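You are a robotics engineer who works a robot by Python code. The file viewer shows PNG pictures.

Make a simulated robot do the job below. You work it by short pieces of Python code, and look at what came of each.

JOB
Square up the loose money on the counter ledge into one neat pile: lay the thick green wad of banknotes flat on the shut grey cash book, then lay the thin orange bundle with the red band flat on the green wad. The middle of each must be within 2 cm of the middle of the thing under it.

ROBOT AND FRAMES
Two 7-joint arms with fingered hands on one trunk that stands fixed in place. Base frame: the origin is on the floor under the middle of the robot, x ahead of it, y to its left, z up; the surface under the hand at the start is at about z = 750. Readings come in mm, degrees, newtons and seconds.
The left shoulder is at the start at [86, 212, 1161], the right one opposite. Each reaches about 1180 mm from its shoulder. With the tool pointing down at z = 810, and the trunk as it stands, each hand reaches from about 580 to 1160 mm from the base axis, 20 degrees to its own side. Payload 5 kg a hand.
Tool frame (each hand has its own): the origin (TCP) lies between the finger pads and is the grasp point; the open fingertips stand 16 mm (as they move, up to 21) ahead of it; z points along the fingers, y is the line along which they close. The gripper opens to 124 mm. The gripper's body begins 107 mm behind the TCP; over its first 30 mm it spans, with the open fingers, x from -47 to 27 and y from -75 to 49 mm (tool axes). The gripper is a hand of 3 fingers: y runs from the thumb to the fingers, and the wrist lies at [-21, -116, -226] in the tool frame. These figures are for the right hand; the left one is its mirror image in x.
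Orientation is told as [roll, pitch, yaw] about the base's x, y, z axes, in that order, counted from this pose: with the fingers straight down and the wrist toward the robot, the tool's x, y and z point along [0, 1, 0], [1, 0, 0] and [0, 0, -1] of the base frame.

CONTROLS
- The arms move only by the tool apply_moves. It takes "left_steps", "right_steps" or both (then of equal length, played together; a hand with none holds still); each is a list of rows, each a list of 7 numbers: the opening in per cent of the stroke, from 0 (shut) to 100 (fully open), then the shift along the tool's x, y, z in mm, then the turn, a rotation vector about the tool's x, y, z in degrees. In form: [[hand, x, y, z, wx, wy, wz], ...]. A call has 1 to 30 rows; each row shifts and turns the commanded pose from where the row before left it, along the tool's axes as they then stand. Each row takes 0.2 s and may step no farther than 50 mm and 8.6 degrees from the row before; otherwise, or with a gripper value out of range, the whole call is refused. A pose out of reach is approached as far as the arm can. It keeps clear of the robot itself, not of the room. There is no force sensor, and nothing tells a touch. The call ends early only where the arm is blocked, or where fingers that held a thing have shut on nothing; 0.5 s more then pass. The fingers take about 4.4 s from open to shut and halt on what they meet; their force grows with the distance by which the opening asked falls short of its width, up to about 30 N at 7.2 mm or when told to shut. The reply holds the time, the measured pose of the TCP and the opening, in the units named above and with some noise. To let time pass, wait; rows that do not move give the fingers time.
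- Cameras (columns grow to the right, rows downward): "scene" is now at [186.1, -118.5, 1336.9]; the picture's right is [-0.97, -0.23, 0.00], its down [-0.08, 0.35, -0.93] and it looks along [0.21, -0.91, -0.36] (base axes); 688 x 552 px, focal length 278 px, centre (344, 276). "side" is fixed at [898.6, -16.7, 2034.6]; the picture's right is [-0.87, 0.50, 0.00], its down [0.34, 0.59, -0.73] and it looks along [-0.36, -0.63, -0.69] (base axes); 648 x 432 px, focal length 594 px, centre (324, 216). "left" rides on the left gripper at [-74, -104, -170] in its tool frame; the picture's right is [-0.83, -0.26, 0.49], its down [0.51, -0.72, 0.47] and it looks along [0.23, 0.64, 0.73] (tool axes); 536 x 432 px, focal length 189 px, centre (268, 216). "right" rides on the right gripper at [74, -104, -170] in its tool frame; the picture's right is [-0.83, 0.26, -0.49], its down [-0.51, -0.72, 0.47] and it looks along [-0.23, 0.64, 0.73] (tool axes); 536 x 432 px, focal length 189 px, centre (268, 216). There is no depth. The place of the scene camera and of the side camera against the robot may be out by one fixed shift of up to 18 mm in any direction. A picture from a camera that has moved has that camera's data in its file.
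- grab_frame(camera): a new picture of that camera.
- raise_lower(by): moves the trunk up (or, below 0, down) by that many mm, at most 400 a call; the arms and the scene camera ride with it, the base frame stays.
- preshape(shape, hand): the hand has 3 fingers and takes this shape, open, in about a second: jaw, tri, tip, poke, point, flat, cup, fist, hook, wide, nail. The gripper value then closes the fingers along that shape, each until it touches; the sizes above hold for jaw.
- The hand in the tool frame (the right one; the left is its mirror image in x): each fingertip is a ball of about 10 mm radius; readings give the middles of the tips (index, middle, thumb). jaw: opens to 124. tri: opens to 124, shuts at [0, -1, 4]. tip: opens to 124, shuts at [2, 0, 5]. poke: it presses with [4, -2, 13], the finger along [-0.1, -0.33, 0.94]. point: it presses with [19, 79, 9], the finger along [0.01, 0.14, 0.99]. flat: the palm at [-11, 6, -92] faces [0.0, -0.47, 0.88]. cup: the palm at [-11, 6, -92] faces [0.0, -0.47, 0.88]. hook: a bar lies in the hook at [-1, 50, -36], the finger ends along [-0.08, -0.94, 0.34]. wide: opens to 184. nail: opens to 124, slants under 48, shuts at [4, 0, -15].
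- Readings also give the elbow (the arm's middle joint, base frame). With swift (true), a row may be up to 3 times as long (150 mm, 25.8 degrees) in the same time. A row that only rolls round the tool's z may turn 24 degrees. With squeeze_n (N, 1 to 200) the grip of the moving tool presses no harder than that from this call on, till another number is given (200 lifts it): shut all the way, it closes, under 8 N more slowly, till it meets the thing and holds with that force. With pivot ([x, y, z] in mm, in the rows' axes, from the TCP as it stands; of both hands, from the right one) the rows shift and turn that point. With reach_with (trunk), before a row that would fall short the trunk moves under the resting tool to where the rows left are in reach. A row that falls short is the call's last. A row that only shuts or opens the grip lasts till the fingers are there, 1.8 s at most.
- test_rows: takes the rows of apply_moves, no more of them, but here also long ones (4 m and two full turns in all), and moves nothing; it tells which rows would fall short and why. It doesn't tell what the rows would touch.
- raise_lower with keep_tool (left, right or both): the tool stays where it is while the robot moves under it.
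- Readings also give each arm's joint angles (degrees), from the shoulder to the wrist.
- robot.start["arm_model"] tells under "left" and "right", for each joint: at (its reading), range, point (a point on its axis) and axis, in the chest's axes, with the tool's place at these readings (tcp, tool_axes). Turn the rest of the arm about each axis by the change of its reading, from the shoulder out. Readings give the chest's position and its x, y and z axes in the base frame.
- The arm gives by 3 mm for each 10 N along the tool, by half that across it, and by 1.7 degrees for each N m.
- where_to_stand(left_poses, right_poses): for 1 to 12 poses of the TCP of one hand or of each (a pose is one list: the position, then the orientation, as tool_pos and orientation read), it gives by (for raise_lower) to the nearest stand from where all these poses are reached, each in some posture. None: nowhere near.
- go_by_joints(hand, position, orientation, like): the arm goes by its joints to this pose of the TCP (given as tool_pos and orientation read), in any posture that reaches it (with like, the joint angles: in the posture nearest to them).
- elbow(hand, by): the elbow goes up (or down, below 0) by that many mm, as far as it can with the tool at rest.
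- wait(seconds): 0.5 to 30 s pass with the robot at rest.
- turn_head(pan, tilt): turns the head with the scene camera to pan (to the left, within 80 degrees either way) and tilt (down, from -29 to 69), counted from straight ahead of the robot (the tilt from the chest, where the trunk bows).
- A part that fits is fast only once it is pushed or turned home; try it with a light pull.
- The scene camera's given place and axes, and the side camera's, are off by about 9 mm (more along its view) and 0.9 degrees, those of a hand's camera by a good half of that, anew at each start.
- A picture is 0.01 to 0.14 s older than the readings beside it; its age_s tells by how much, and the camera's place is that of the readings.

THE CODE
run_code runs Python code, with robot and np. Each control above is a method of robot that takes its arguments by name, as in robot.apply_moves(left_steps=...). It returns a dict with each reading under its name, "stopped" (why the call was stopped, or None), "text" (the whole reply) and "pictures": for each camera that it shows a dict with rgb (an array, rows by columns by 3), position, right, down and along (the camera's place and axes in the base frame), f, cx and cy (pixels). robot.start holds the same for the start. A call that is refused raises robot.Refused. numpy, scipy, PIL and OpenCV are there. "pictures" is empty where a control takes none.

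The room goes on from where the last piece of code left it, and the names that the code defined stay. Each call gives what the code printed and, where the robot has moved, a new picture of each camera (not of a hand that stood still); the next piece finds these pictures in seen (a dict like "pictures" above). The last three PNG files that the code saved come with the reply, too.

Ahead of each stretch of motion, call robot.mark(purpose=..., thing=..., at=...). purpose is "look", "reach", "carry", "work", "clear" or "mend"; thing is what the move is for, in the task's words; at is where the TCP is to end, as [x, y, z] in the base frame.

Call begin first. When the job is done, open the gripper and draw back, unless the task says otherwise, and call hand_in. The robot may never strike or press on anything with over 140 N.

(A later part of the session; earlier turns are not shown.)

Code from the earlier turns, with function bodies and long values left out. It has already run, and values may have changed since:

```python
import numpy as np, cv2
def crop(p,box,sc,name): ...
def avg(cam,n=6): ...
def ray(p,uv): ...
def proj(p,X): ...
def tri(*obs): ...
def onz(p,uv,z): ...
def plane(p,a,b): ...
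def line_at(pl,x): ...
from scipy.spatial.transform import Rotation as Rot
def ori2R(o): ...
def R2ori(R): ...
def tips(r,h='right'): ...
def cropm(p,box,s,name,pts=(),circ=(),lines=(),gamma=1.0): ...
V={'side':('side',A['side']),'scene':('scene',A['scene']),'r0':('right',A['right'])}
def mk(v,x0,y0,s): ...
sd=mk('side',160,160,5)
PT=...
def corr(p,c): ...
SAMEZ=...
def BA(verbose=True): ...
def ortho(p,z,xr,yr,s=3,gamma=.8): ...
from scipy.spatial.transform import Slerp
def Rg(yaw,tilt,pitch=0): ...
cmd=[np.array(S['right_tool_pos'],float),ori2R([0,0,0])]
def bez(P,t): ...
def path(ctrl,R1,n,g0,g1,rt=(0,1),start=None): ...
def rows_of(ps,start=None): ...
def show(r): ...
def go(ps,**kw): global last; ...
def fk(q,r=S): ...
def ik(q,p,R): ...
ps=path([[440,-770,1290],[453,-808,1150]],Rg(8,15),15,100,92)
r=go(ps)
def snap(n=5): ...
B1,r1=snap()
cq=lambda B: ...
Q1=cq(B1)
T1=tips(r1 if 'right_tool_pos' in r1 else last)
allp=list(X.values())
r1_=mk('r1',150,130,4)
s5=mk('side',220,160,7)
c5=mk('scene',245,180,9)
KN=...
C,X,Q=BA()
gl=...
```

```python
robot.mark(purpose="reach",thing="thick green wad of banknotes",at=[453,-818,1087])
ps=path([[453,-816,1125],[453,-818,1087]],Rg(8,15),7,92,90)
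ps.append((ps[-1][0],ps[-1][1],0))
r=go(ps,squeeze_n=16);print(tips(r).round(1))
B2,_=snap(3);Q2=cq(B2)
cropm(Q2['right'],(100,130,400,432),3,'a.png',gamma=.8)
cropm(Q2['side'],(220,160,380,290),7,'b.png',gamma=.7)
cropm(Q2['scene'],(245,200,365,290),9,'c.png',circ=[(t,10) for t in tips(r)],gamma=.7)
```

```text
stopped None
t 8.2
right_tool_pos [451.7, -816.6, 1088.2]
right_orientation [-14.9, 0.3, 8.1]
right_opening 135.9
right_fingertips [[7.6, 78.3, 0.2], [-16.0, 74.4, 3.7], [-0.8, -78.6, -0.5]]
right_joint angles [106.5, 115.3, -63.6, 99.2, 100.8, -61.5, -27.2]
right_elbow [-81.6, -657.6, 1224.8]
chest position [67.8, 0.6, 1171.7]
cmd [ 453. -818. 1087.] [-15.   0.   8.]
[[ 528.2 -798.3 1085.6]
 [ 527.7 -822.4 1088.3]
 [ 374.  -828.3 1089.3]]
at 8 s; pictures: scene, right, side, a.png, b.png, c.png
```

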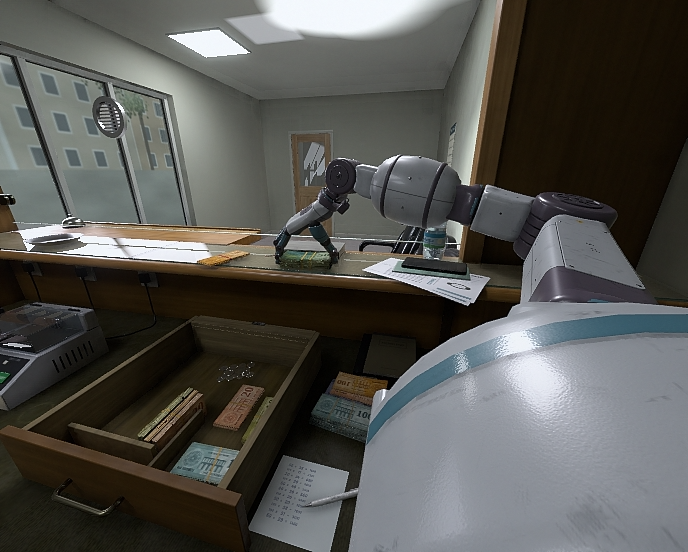

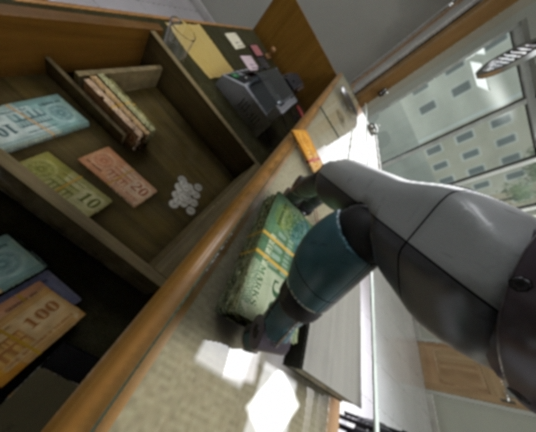

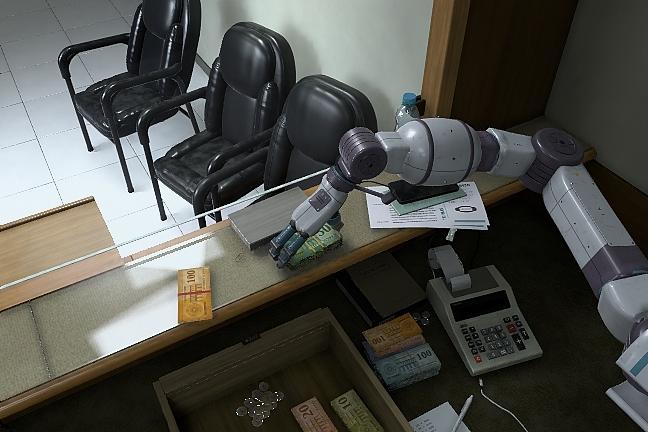

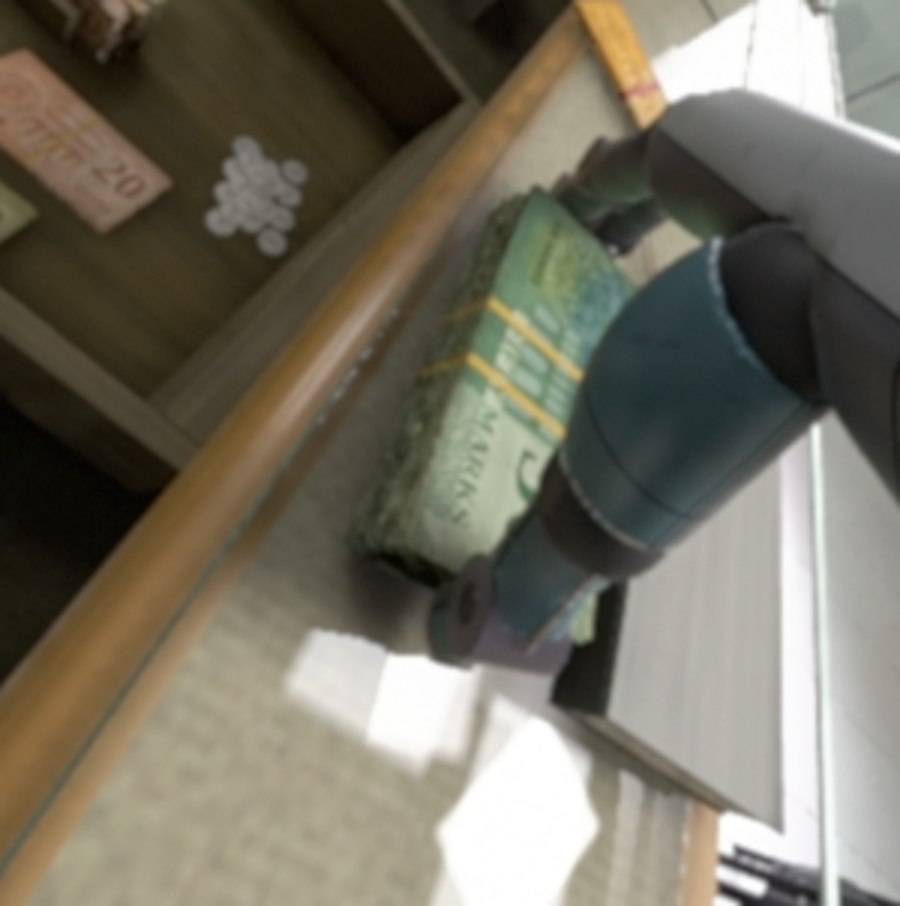

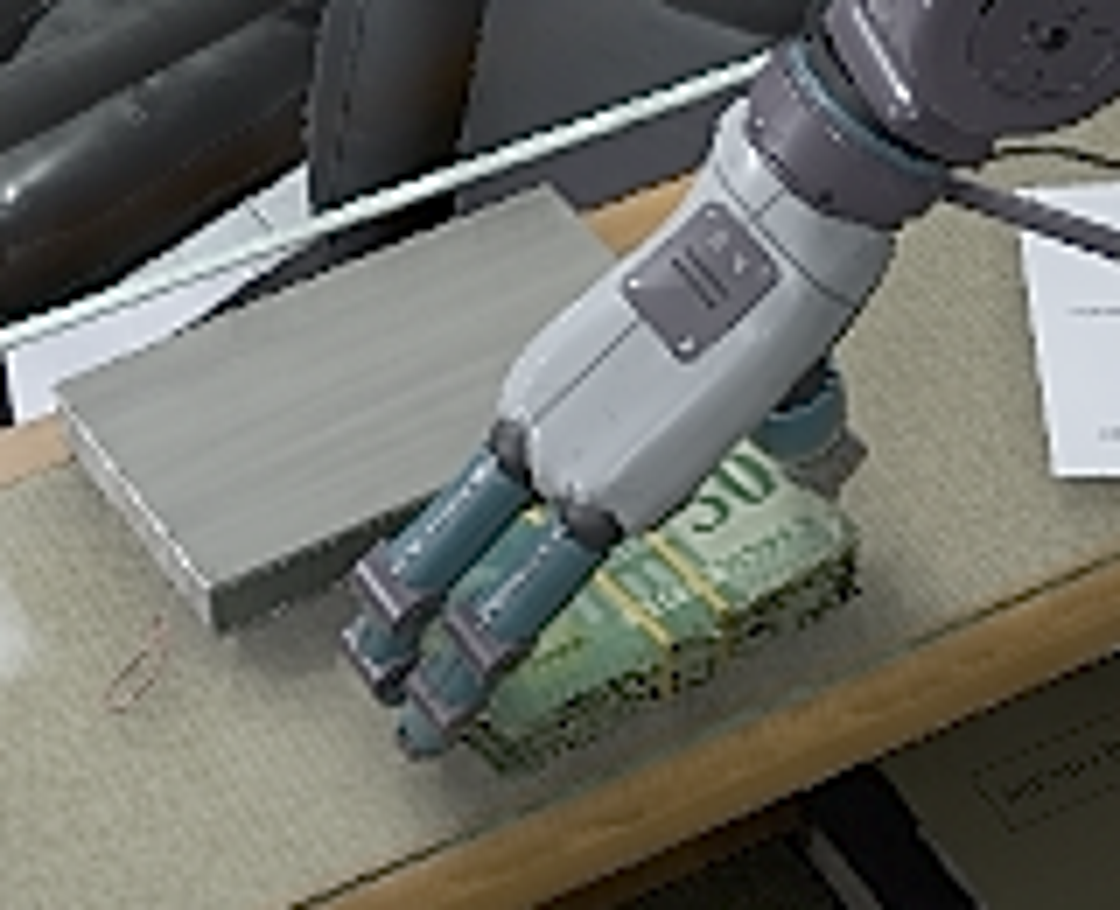

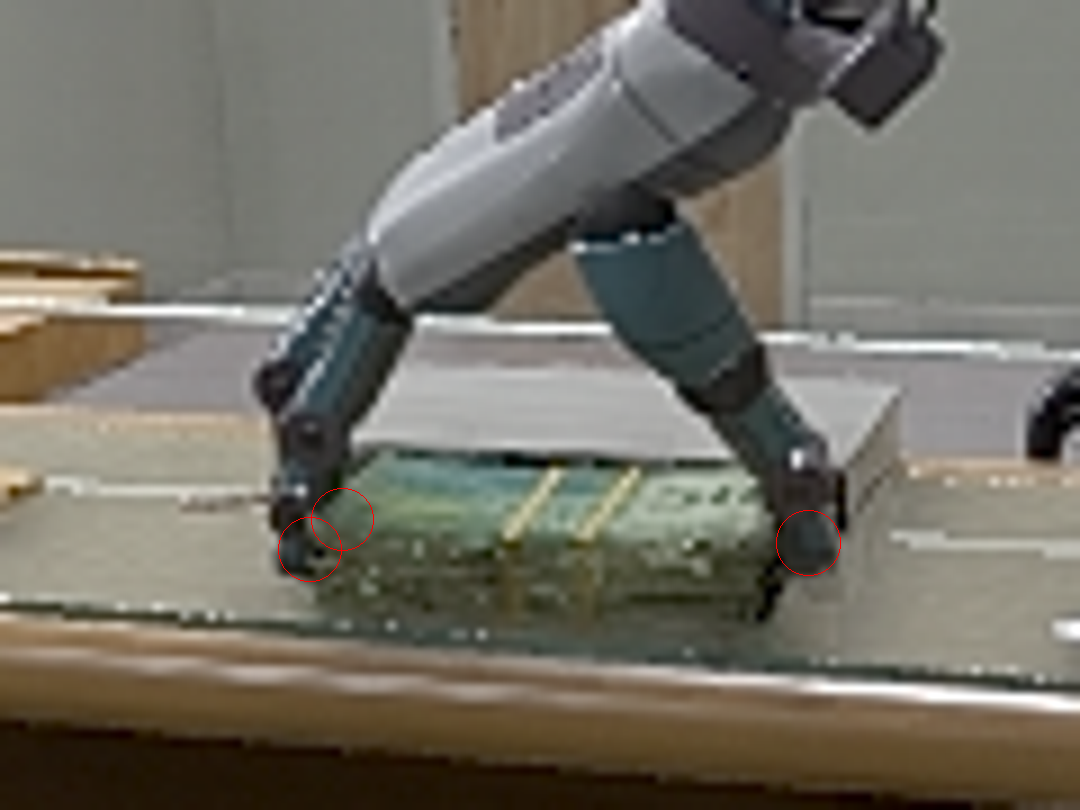

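```python
V['r2']=('right',B2['right']);r2_=mk('r2',100,130,3)
PT['book FR'].append(r2_(607,712));PT['book BR'].append(r2_(783,831))
PT['book FRb']=[r2_(552,700),c5(845,708,1)]
PT['book FLb']=[s5(216,634),r1_(552,436,1.5)]
PT['p20a'].append(r2_(173,183));PT['p20b'].append(r2_(101,232));PT['p20c'].append(r2_(25,48));PT['coin2'].append(r2_(272,242));PT['p10a'].append(r2_(39,213))
C,X,Q=BA(False)
for n in X:
    if n[:2] in('bo','or'):print(n,X[n].round(1))
print(C)
bc=np.mean([X['book '+k] for k in ['FL','FR','BR','BL']],0);print(bc)
def zat(p,uv,xy):
    o,d=ray(p,uv);t=((np.array(xy)-o[:2])@d[:2])/(d[:2]@d[:2]);return (o+t*d).round(1)
print(zat(Q['r2'],r2_(552,700)[1],X['book FR'][:2]),zat(Q['r2'],r2_(607,712)[1],X['book FR'][:2]))
print(zat(Q['side'],s5(216,634)[1],X['book FL'][:2]),zat(Q['side'],s5(211,587)[1],X['book FL'][:2]))
print(zat(Q['scene'],c5(845,708)[1],X['book FR'][:2]),zat(Q['scene'],c5(848,645)[1],X['book FR'][:2]))
gl=[plane(Q['side'],(0,289),(391,147)),plane(Q['scene'],(180,210+122/6),(400,210+184/6)),plane(Q['r2'],r2_(817,430)[1],r2_(831,900)[1])]
for x in (200,400,600,800): print('glass',line_at(gl,x))
print(B2['right']['position'],B2['right']['along'])
```

```text
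book FL [ 565.7 -877.2 1097.4]
book FR [ 376.8 -885.4 1097.4]
book BR [ 381.8 -998.2 1097.6]
book BL [ 571.7 -989.9 1097.5]
or FL [ 776.3 -768.9 1077.1]
or FR [ 713.4 -744.3 1077.8]
or BR [ 666.7 -877.8 1077.6]
or BL [ 728.7 -902.1 1077.4]
book FRb [ 376.1 -883.2 1077.4]
book FLb [ 567.4 -876.9 1076.9]
{'side': array([14.19024564,  1.94267587, -8.97574164,  0.30704627,  0.24756358,
       -0.09575716]), 'scene': array([-4.05919658, 11.40511558, -7.07163159,  0.22358491,  0.62131811,
        0.21791042]), 'right': array([-5.46106529, -1.5186067 ,  2.15473493, -0.25738185,  0.56708852,
        0.03422613])}
[ 473.98884847 -937.70092174 1097.47169041]
[ 376.6 -885.5 1075.4] [ 376.9 -885.4 1097.5]
[ 567.2 -877.8 1076.4] [ 567.1 -877.7 1097.9]
[ 376.4 -885.5 1076.7] [ 375.3 -885.8 1098.6]
glass (array([  200. , -1001.7,  1112.9]), array([ 0.3,  0.7, -0.9]))
glass (array([  400. , -1001.7,  1112.8]), array([-0. , -0.1,  0.1]))
glass (array([  600. , -1001.7,  1112.6]), array([-0.4, -0.9,  1.2]))
glass (array([  800. , -1001.7,  1112.4]), array([-0.7, -1.6,  2.3]))
[ 333.7 -716.7 1234.7] [ 0.6905 -0.318  -0.6497]
at 8 s; pictures: none, as the robot has not moved
```

```python
robot.mark(purpose="carry",thing="thick green wad of banknotes",at=[475,-931,1108])
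ps=path([[453,-814,1158],[475.5,-933,1170],[475.5,-931.5,1108.5]],Rg(3,15),14,0,0,rt=(.2,.8))
r=go(ps);print(tips(r).round(1))
B3,_=snap(3);Q3=cq(B3)
bk=[X['book '+k] for k in ['FL','FR','BR','BL']]
cropm(Q3['right'],(100,130,400,432),3,'a.png',pts=bk,gamma=.8)
cropm(Q3['side'],(220,140,380,270),7,'b.png',pts=bk,gamma=.7)
cropm(Q3['scene'],(245,190,365,280),9,'c.png',pts=bk,gamma=.7)
```

```text
stopped None
t 11.5
right_tool_pos [474.9, -929.0, 1113.2]
right_orientation [-15.3, 0.0, 3.1]
right_opening 134.7
right_fingertips [[9.2, 78.7, -1.6], [-14.8, 73.7, 4.3], [-1.8, -78.2, -1.6]]
right_joint angles [103.5, 106.4, -56.8, 78.6, 99.0, -66.8, -34.7]
right_elbow [-7.5, -679.7, 1213.2]
chest position [67.7, 1.4, 1171.1]
cmd [ 475.5 -931.5 1108.5] [-15.  -0.   3.]
[[ 553.  -915.5 1112.3]
 [ 549.3 -940.4 1113. ]
 [ 396.9 -934.5 1115.2]]
at 12 s; pictures: scene, right, side, a.png, b.png, c.png
```

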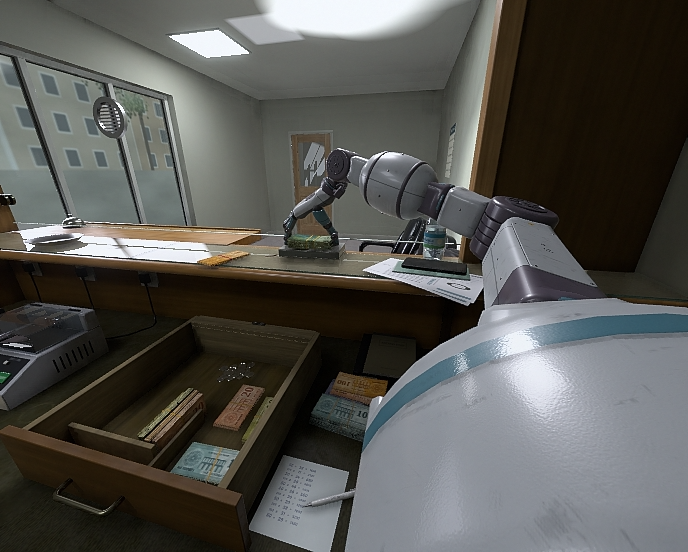

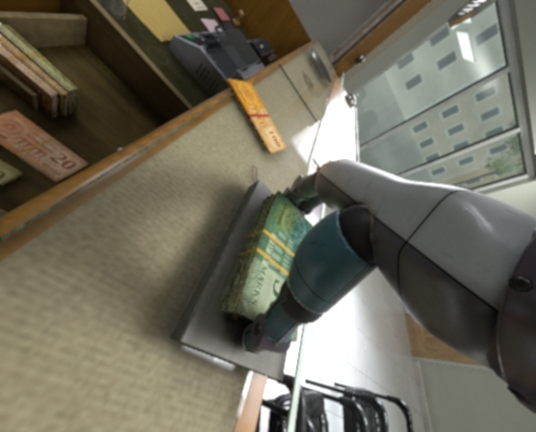

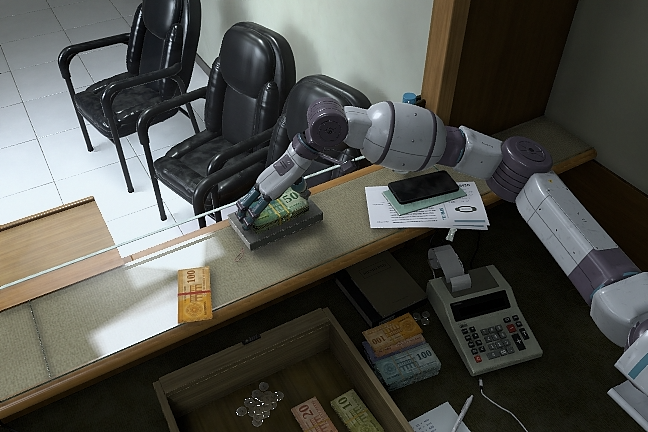

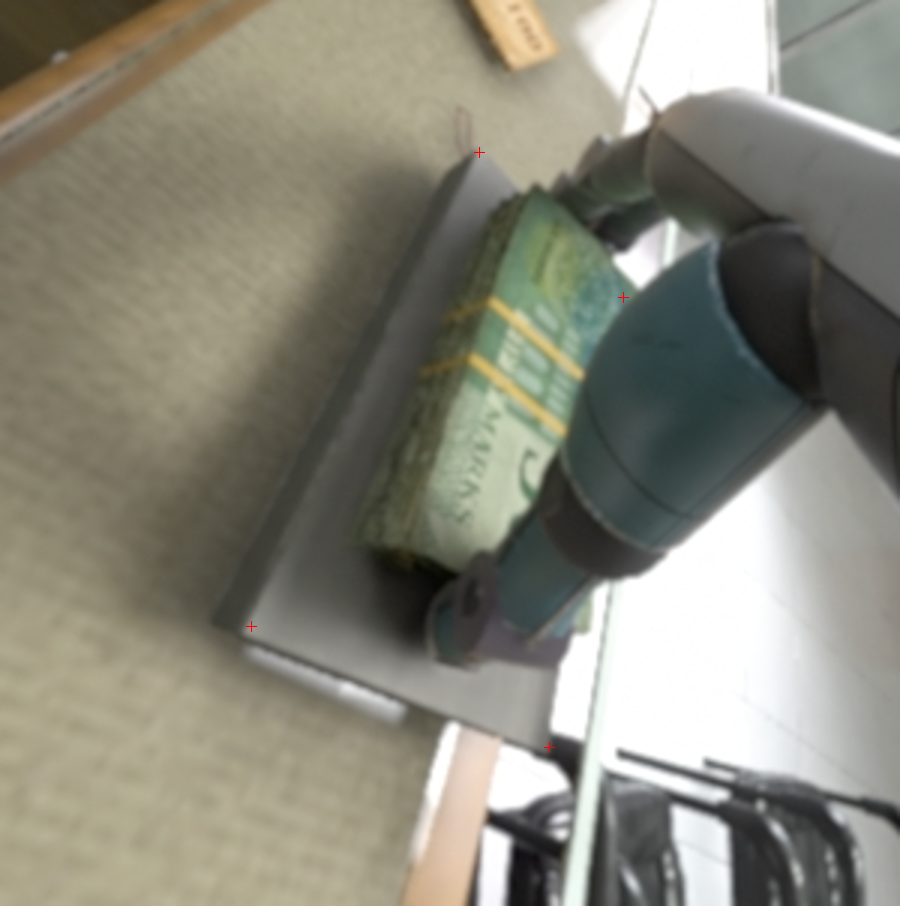

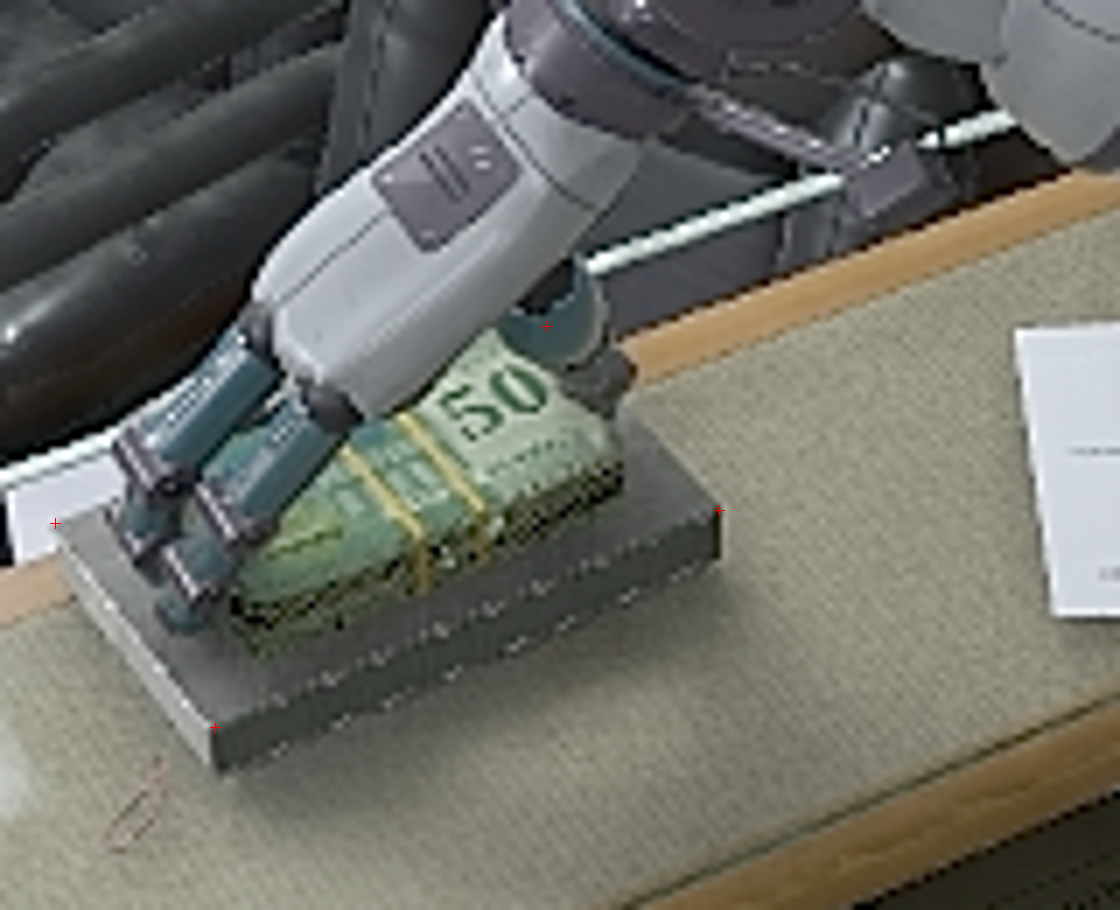

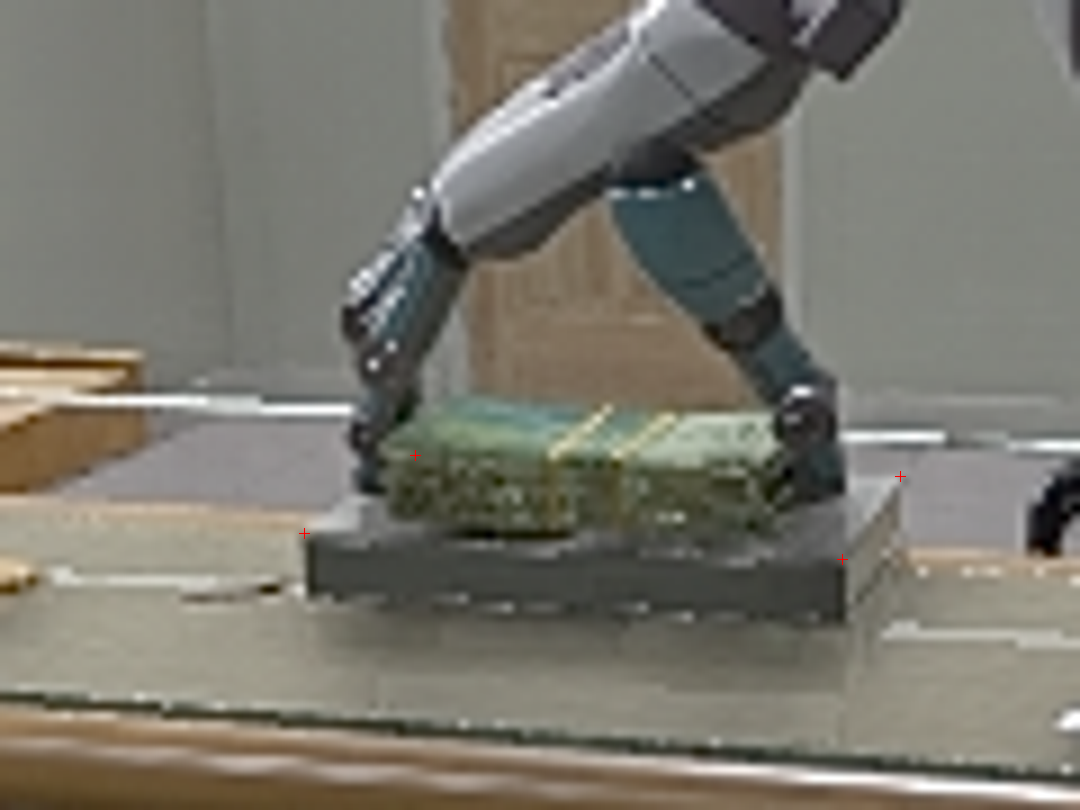

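```python
B3,_=snap(8);Q3=cq(B3)
orp=[X['or '+k] for k in ['FL','FR','BR','BL']]
cropm(Q3['right'],(210,65,310,165),10,'a.png',pts=orp,gamma=.9)
cropm(Q['side'],(165,255,225,335),13,'b.png',pts=orp,gamma=.9)
cropm(Q3['scene'],(190,240,260,280),16,'c.png',pts=orp,gamma=.8)
```

```text
at 12 s; pictures: a.png, b.png, c.png
```

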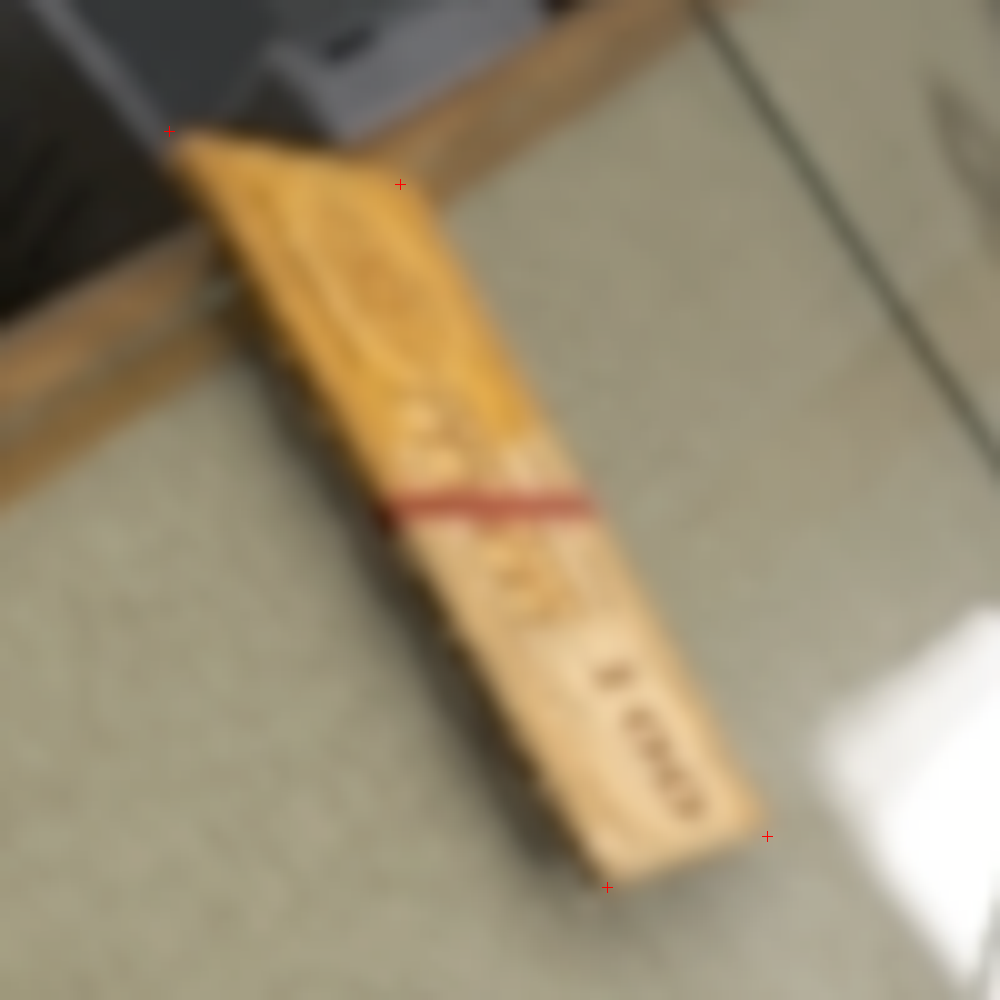

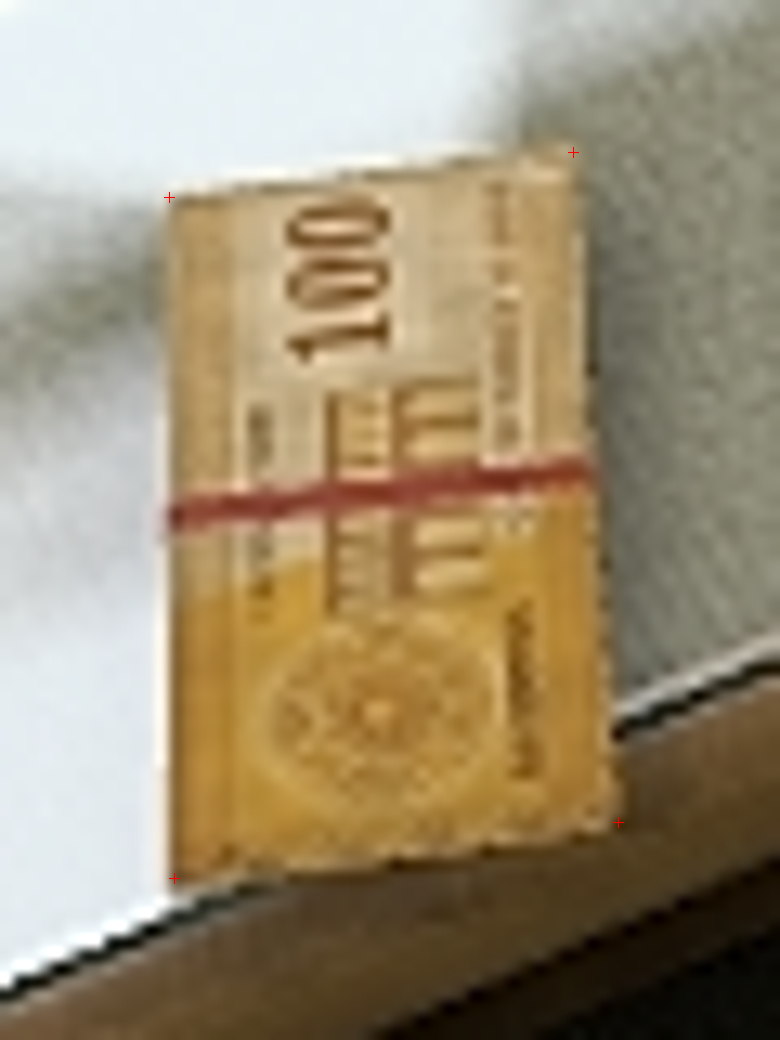

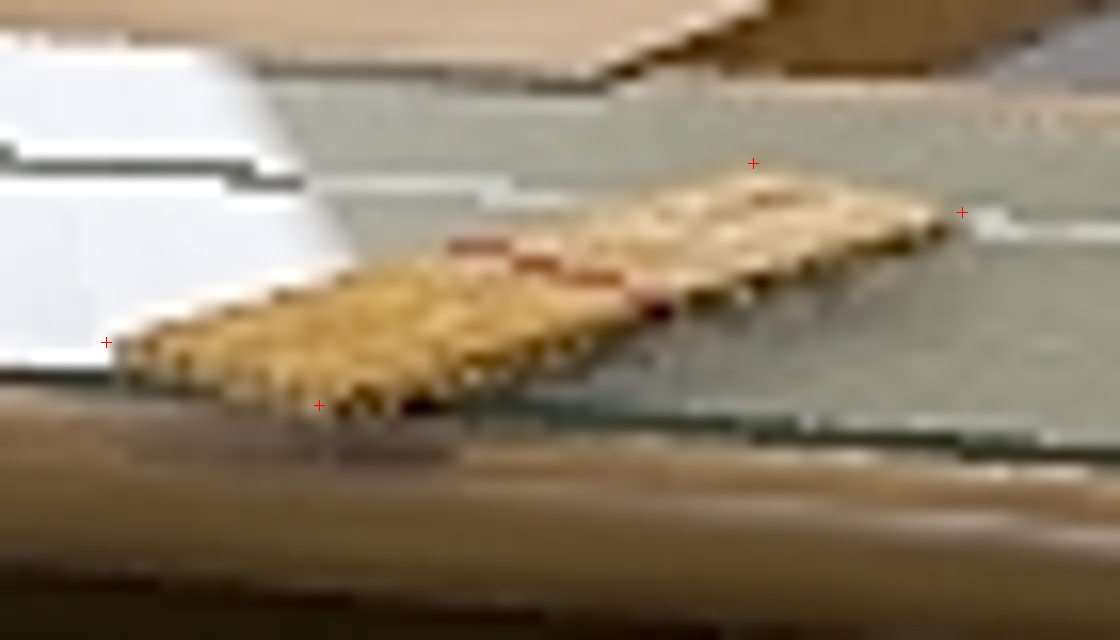

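```python
def trap(u,a=.25):
    u=np.clip(u,0,1);v=1/(1-a)
    return v*u*u/(2*a) if u<a else (1-v*(1-u)**2/(2*a) if u>1-a else v*(u-a/2))
def path2(ctrl,R1,n,g0,g1,rt=(0,1),gt=(0,1),start=None):
    ps=path(ctrl,R1,n,g0,g1,start=start);sl=Slerp([0,1],Rot.from_matrix([(start or cmd)[1],R1]))
    return [(p,sl(min(1,trap(((i+1)/n-rt[0])/(rt[1]-rt[0])))).as_matrix(),g0+(g1-g0)*trap(((i+1)/n-gt[0])/(gt[1]-gt[0]))) for i,(p,_,_) in enumerate(ps)]
HP=np.array([[x,y,z] for x in(-32,25) for y,z in[(-105,5),(108,5),(112,-50),(60,-110)]])
def check(ps):
    for (p,R,g),row in zip(ps,rows_of(ps)):
        H=p+HP@R.T;w=p+R@[-21,-116,-226]
        print(p.round(),R2ori(R).round(),round(g),'hand miny',H[:,1].min().round(),'minz',H[:,2].min().round(),'wrist',(w[1]-60).round(),'step',np.linalg.norm(row[1:4]).round(),np.linalg.norm(row[4:]).round(1))
ps=path2([[475,-915,1215],[560,-800,1215],[721,-815,1210],[721,-822,1115]],Rg(-109.5,2),24,88,84,rt=(.22,.98),gt=(.5,.8))
check(ps);print(robot.test_rows(right_steps=rows_of(ps))['text'])
```

```text
[ 476. -931. 1110.] [-15.   0.   3.] 88 hand miny -969.0 minz 1099.0 wrist -959.0 step 2.0 0.0
[ 476. -930. 1115.] [-15.   0.   3.] 88 hand miny -968.0 minz 1103.0 wrist -958.0 step 5.0 0.0
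[ 476. -929. 1122.] [-15.   0.   3.] 88 hand miny -966.0 minz 1111.0 wrist -957.0 step 8.0 0.0
[ 477. -925. 1132.] [-15.   0.   3.] 88 hand miny -963.0 minz 1121.0 wrist -953.0 step 11.0 0.0
[ 480. -920. 1144.] [-15.   0.   3.] 88 hand miny -958.0 minz 1133.0 wrist -948.0 step 13.0 0.0
[ 485. -913. 1157.] [-15.  -0.   3.] 88 hand miny -949.0 minz 1146.0 wrist -940.0 step 16.0 0.5
[ 494. -902. 1170.] [-15.  -0.   0.] 88 hand miny -935.0 minz 1158.0 wrist -926.0 step 18.0 2.2
[ 506. -891. 1181.] [-14.  -1.  -4.] 88 hand miny -930.0 minz 1168.0 wrist -907.0 step 20.0 4.0
[ 521. -878. 1190.] [-14.  -1.  -9.] 88 hand miny -927.0 minz 1176.0 wrist -885.0 step 22.0 5.8
[ 539. -865. 1196.] [-13.  -2. -17.] 88 hand miny -928.0 minz 1182.0 wrist -860.0 step 23.0 7.6
[ 559. -854. 1200.] [-12.  -3. -25.] 88 hand miny -929.0 minz 1185.0 wrist -835.0 step 24.0 8.3
[ 581. -843. 1201.] [-11.  -3. -33.] 88 hand miny -930.0 minz 1186.0 wrist -814.0 step 24.0 8.3
[ 604. -835. 1200.] [-10.  -3. -42.] 88 hand miny -930.0 minz 1185.0 wrist -795.0 step 24.0 8.3
[ 626. -828. 1197.] [ -9.  -3. -50.] 87 hand miny -931.0 minz 1182.0 wrist -779.0 step 24.0 8.3
[ 648. -823. 1191.] [ -8.  -3. -58.] 86 hand miny -932.0 minz 1177.0 wrist -768.0 step 23.0 8.3
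[ 668. -820. 1184.] [ -7.  -3. -66.] 86 hand miny -932.0 minz 1170.0 wrist -760.0 step 22.0 8.3
[ 686. -818. 1174.] [ -6.  -3. -75.] 85 hand miny -931.0 minz 1162.0 wrist -755.0 step 20.0 8.3
[ 700. -818. 1163.] [ -5.  -2. -83.] 84 hand miny -931.0 minz 1152.0 wrist -754.0 step 18.0 8.3
[ 710. -819. 1151.] [ -4.  -2. -91.] 84 hand miny -930.0 minz 1141.0 wrist -756.0 step 16.0 8.3
[ 717. -820. 1139.] [ -3.  -1. -98.] 84 hand miny -934.0 minz 1131.0 wrist -759.0 step 13.0 7.3
[ 720. -821. 1129.] [  -2.   -1. -104.] 84 hand miny -936.0 minz 1122.0 wrist -763.0 step 11.0 5.5
[ 721. -822. 1121.] [  -2.   -0. -107.] 84 hand miny -936.0 minz 1115.0 wrist -766.0 step 8.0 3.7
[ 721. -822. 1117.] [  -2.   -0. -109.] 84 hand miny -936.0 minz 1111.0 wrist -768.0 step 5.0 1.8
[ 721. -822. 1115.] [  -2.    0. -110.] 84 hand miny -936.0 minz 1109.0 wrist -768.0 step 2.0 0.2
every row is in reach
right fingertips at the last pose, as now bent (base frame): [[703.0, -897.0, 1115.0], [681.0, -886.0, 1111.0], [745.0, -747.0, 1115.0]]
at 12 s; pictures: scene, side
```

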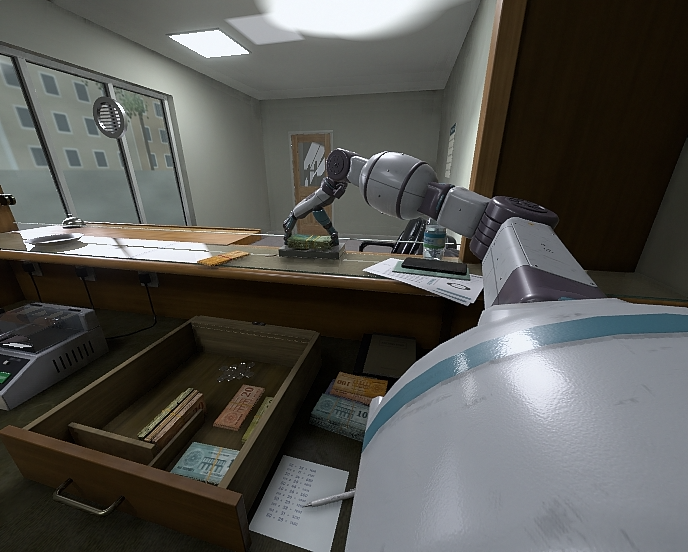

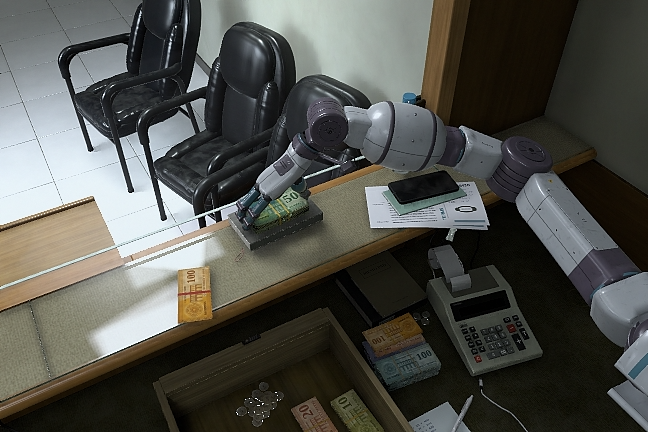

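```python
robot.mark(purpose="clear",thing="thick green wad of banknotes",at=[475,-931,1109])
r=go([(cmd[0],cmd[1],88)])
if r['stopped'] is None and r['right_opening']>152:
    robot.mark(purpose="reach",thing="thin orange bundle with the red band",at=[725,-824,1080])
    ps=path2([[475,-915,1215],[560,-800,1215],[725,-817,1210],[725,-824,1115]],Rg(-109.5,2),24,88,84,rt=(.22,.98),gt=(.5,.8))
    r=go(ps);print(tips(r).round(1))
    B4,_=snap(5);Q4=cq(B4);T4=tips(r)
    cropm(Q4['right'],(150,130,380,400),4,'a.png',pts=orp,circ=[(t,10) for t in T4],gamma=.8)
    cropm(Q4['side'],(150,160,350,345),6,'b.png',pts=bk+orp,circ=[(t,10) for t in T4],gamma=.7)
    cropm(Q4['scene'],(180,190,365,290),7,'c.png',pts=bk+orp,circ=[(t,10) for t in T4],gamma=.7)
```

```text
stopped None
t 12.9
right_tool_pos [474.4, -929.8, 1107.3]
right_orientation [-15.3, 0.0, 3.1]
right_opening 161.9
right_fingertips [[7.7, 91.3, -8.5], [-14.9, 91.1, -7.7], [0.2, -92.1, -9.0]]
right_joint angles [103.6, 106.6, -57.6, 78.8, 99.3, -66.0, -34.8]
right_elbow [-7.7, -679.1, 1214.4]
chest position [68.9, -0.3, 1172.3]
cmd [ 475.5 -931.5 1108.5] [-15.  -0.   3.]
stopped None
t 18.2
right_tool_pos [725.7, -822.5, 1112.3]
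right_orientation [-1.8, -0.2, -109.5]
right_opening 154.1
right_fingertips [[7.8, 86.2, -6.1], [-15.5, 86.6, -5.0], [0.3, -87.6, -7.3]]
right_joint angles [124.7, 60.9, -66.2, 55.0, 35.0, -115.0, 83.8]
right_elbow [346.6, -613.9, 1186.3]
chest position [71.1, -0.3, 1171.9]
cmd [ 725. -824. 1115.] [  -2.     0.  -109.5]
[[ 704.5 -906.4 1118.5]
 [ 682.3 -899.  1118.1]
 [ 755.4 -740.1 1119.3]]
at 18 s; pictures: scene, right, side, a.png, b.png, c.png
```

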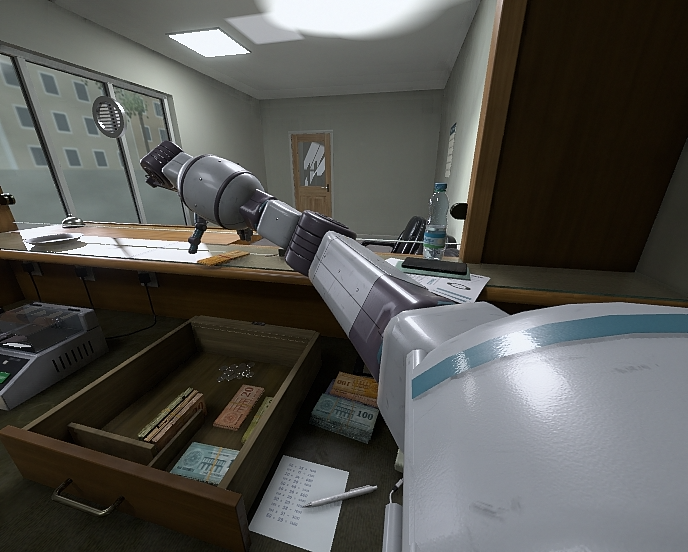

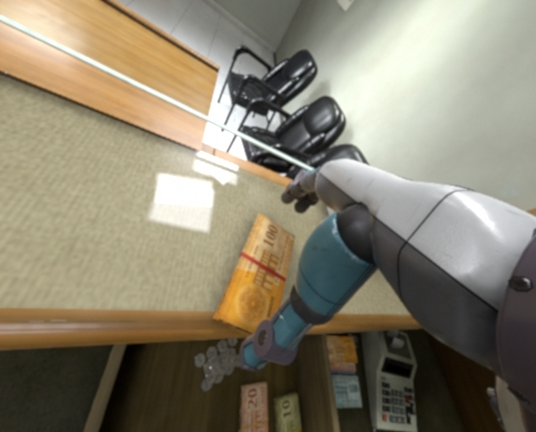

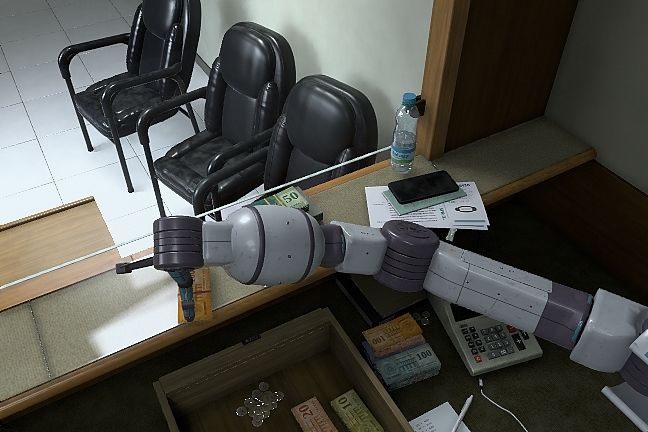

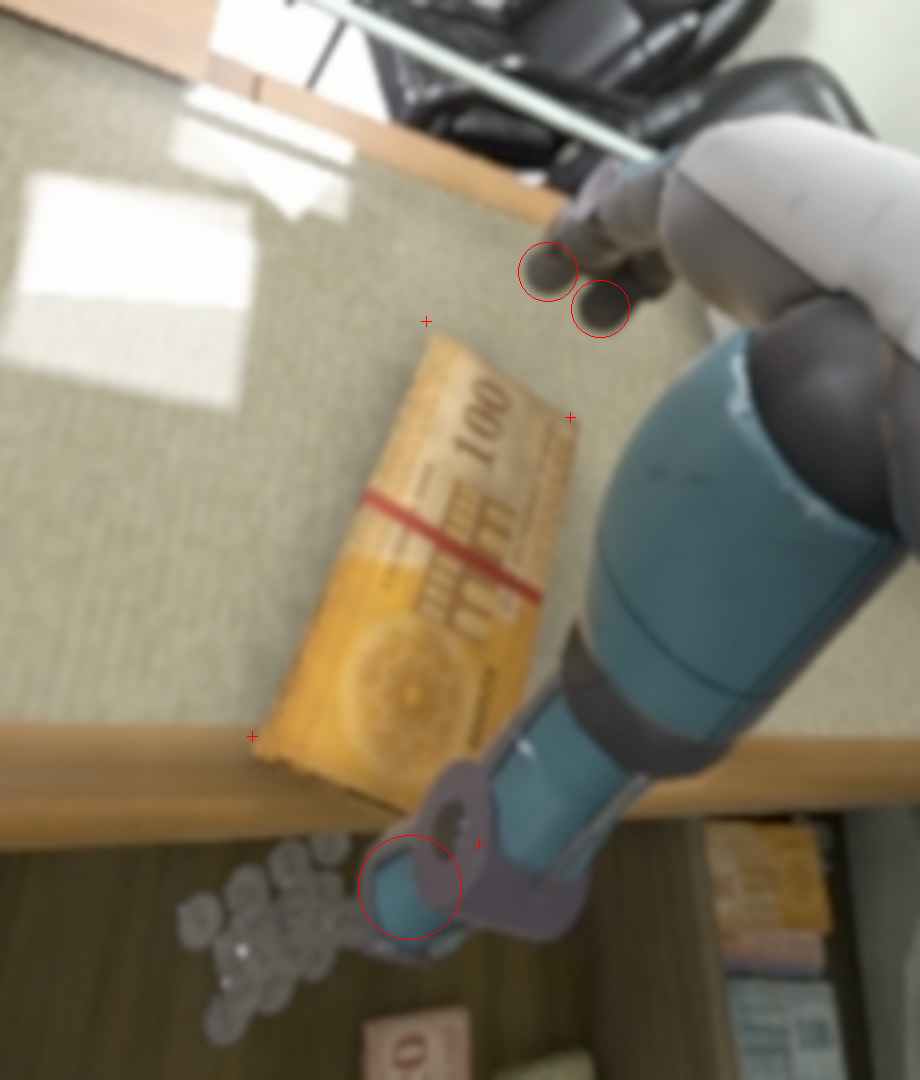

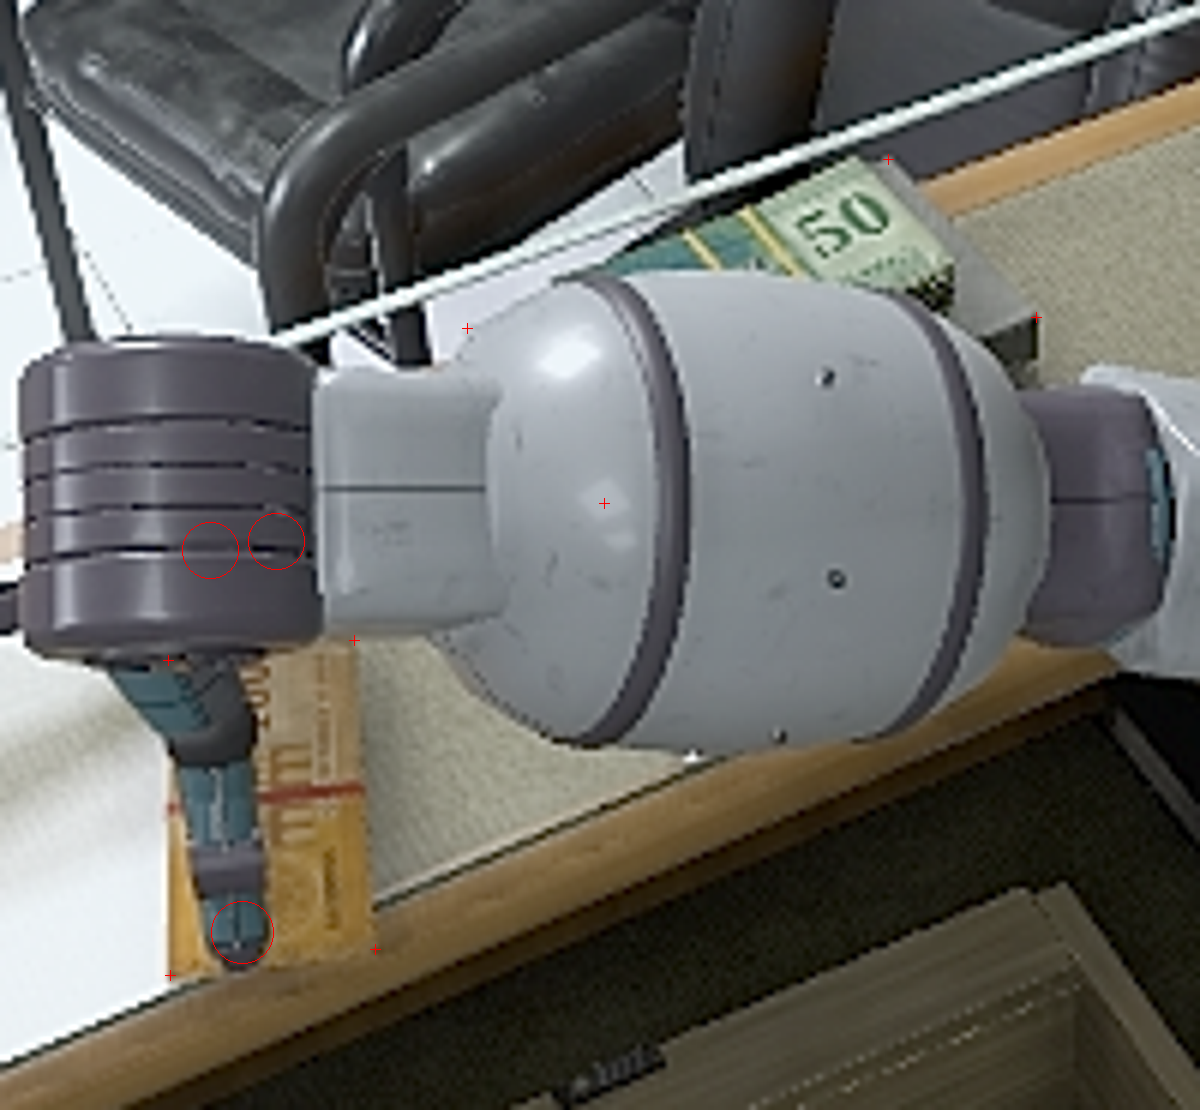

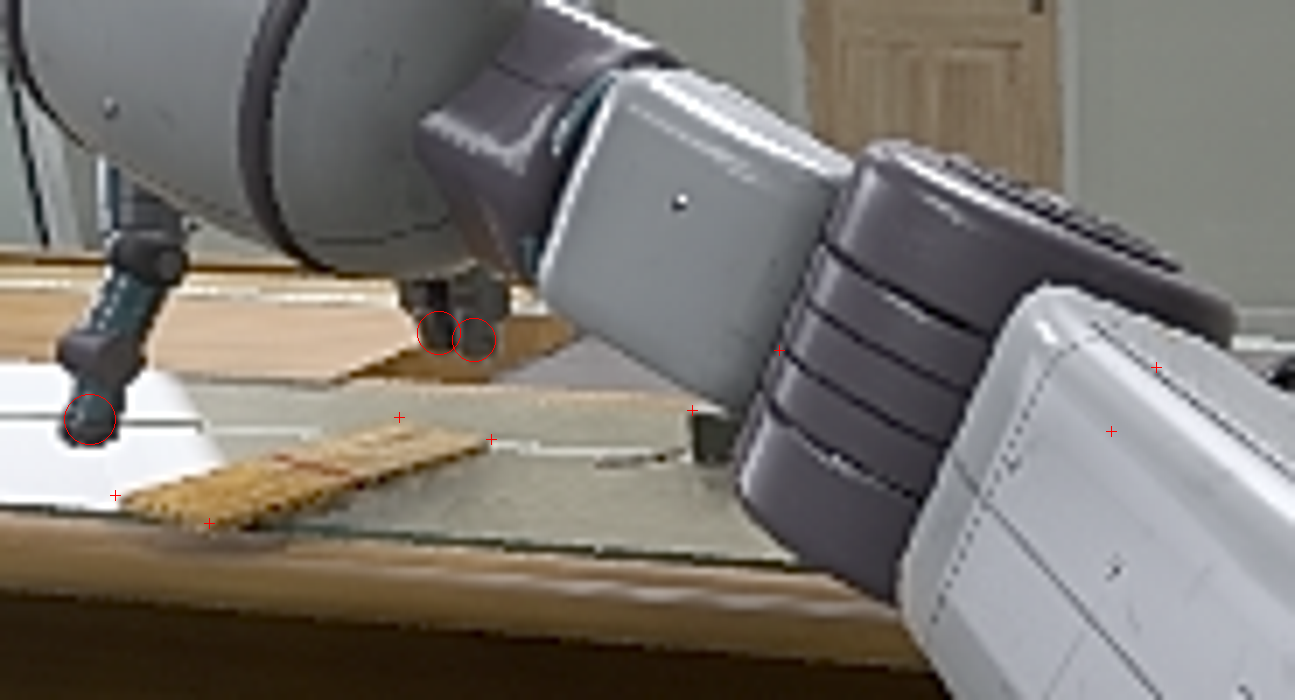

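```python
V['r4']=('right',B4['right']);r4_=mk('r4',150,130,4)
V['r3']=('right',B3['right']);r3_=mk('r3',210,65,10);r3b=mk('r3',100,130,3)
V['c4']=('scene',B4['scene']);c4_=mk('c4',180,190,7);s4_=mk('side',150,160,6);s6=mk('side',165,255,13);c6=mk('scene',190,240,16)
PT['or FL']=[s6(172,878),c6(115,342,1),r1_(546,78,1),r3_(408,172,1),r4_(255,748)]
PT['or FR']=[s6(616,822),c6(320,405,1),r1_(486,83),r3_(180,138)]
PT['or BR']=[s6(577,148),c6(958,208,1),r3_(612,885),r4_(580,424)]
PT['or BL']=[s6(170,197),c6(760,165,1),r3_(772,820),r4_(438,330)]
PT['or bandL']=[s6(170,516),c6(468,246,1),r3_(598,508),r4_(366,494)]
PT['or bandR']=[s6(592,470),c6(655,292,1),r3_(395,507),r4_(542,600)]
PT['or rose']=[s6(383,713),r3_(375,280,1.2),r4_(413,695)]
SAMEZ[3]=(['or FL','or FR','or BR','or BL','or bandL','or bandR','or rose'],.7)
PT['p20a'].append(r4_(364,1020));PT['p20b'].append(r4_(470,1008));PT['coin2'].append(r4_(330,848))
PT['book FL'].append(r3b(479,151,1));PT['book FR'].append(r3b(243,634,1))
KN+=[(T4[0],[c4_(438,330,1),r4_(548,271,1)]),(T4[1],[c4_(476,340,1),r4_(602,307,1)]),(T4[2],[s4_(238,936,1),c4_(90,421,1),r4_(410,895,3)])]
C,X,Q=BA(False)
for n in X:
    if n[:2] in('bo','or'):print(n,X[n].round(1),[round(float(np.linalg.norm(proj(Q[v],X[n])-uv)),1) for v,uv,_ in PT[n]])
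orp=[X['or '+k] for k in ['FL','FR','BR','BL']];oc=np.mean(orp,0);print(oc)
Rm=ori2R(last['right_orientation']);pm=np.array(last['right_tool_pos'])
for z in(oc[2]-2,oc[2]):
  print(z)
  for uv in[(255,748),(405,810),(580,424),(438,330),(366,494),(542,600)]:
    P_=onz(Q['r4'],r4_(*uv)[1],z);print(P_.round(1),(Rg(-109.5,0).T@(P_-pm)).round(1))
cropm(Q['r4'],(200,280,280,345),12,'a.png',gamma=.9)
print('wad',[onz(Q['side'],s4_(*uv)[1],1125).round(1) for uv in[(852,155),(953,262)]])
```

```text
book FL [ 565.  -875.2 1098.2] [0.6, 0.2, 0.5, 0.5, 0.3]
book FR [ 376.  -882.4 1098.3] [1.1, 0.6, 0.7, 0.7, 1.6]
book BR [ 381.4 -994.6 1098.4] [0.4, 0.3, 0.8, 0.2, 0.1]
book BL [ 570.7 -987.2 1098.3] [0.0, 0.4, 0.3]
or FL [ 776.9 -767.2 1079.7] [0.6, 1.4, 1.0, 0.3, 0.4]
or FR [ 713.1 -744.2 1079.5] [0.5, 0.4, 0.6, 0.8]
or BR [ 665.  -875.9 1079.9] [0.2, 0.4, 0.4, 0.2]
or BL [ 727.2 -898.6 1080.3] [0.3, 0.9, 0.5, 0.3]
book FRb [ 375.8 -880.7 1078.1] [0.0, 0.1]
book FLb [ 566.6 -875.  1077.7] [0.1, 0.8]
or bandL [ 751.6 -833.9 1080.1] [0.2, 1.4, 0.4, 0.1]
or bandR [ 689.7 -808.6 1080.2] [0.2, 0.2, 0.2, 0.0]
or rose [ 735.9 -779.7 1080.2] [0.4, 0.5, 0.2]
[ 720.56254374 -821.47105694 1079.86466507]
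1077.8646650708636
[ 776.7 -767.2 1077.9] [ 29.6 -69.1  34.4]
[ 736.4 -753.3 1077.9] [-13.  -68.8  34.4]
[ 663.2 -876.9 1077.9] [-40.8  72.1  34.4]
[ 725.3 -900.6 1077.9] [25.6 73.7 34.4]
[ 750.8 -834.6 1077.9] [27.7  3.1 34.4]
[ 687.9 -809.3 1077.9] [-40.    0.2  34.4]
1079.8646650708636
[ 777.3 -767.1 1079.9] [ 30.2 -69.5  32.4]
[ 737.5 -753.4 1079.9] [-12.  -69.1  32.4]
[ 664.9 -875.6 1079.9] [-39.5  70.4  32.4]
[ 726.4 -899.1 1079.9] [26.2 72.  32.4]
[ 751.7 -833.8 1079.9] [28.2  2.  32.4]
[ 689.4 -808.8 1079.9] [-38.8  -0.8  32.4]
wad [array([ 406.9, -977. , 1125. ]), array([ 403.2, -901.4, 1125. ])]
at 18 s; pictures: a.png
```

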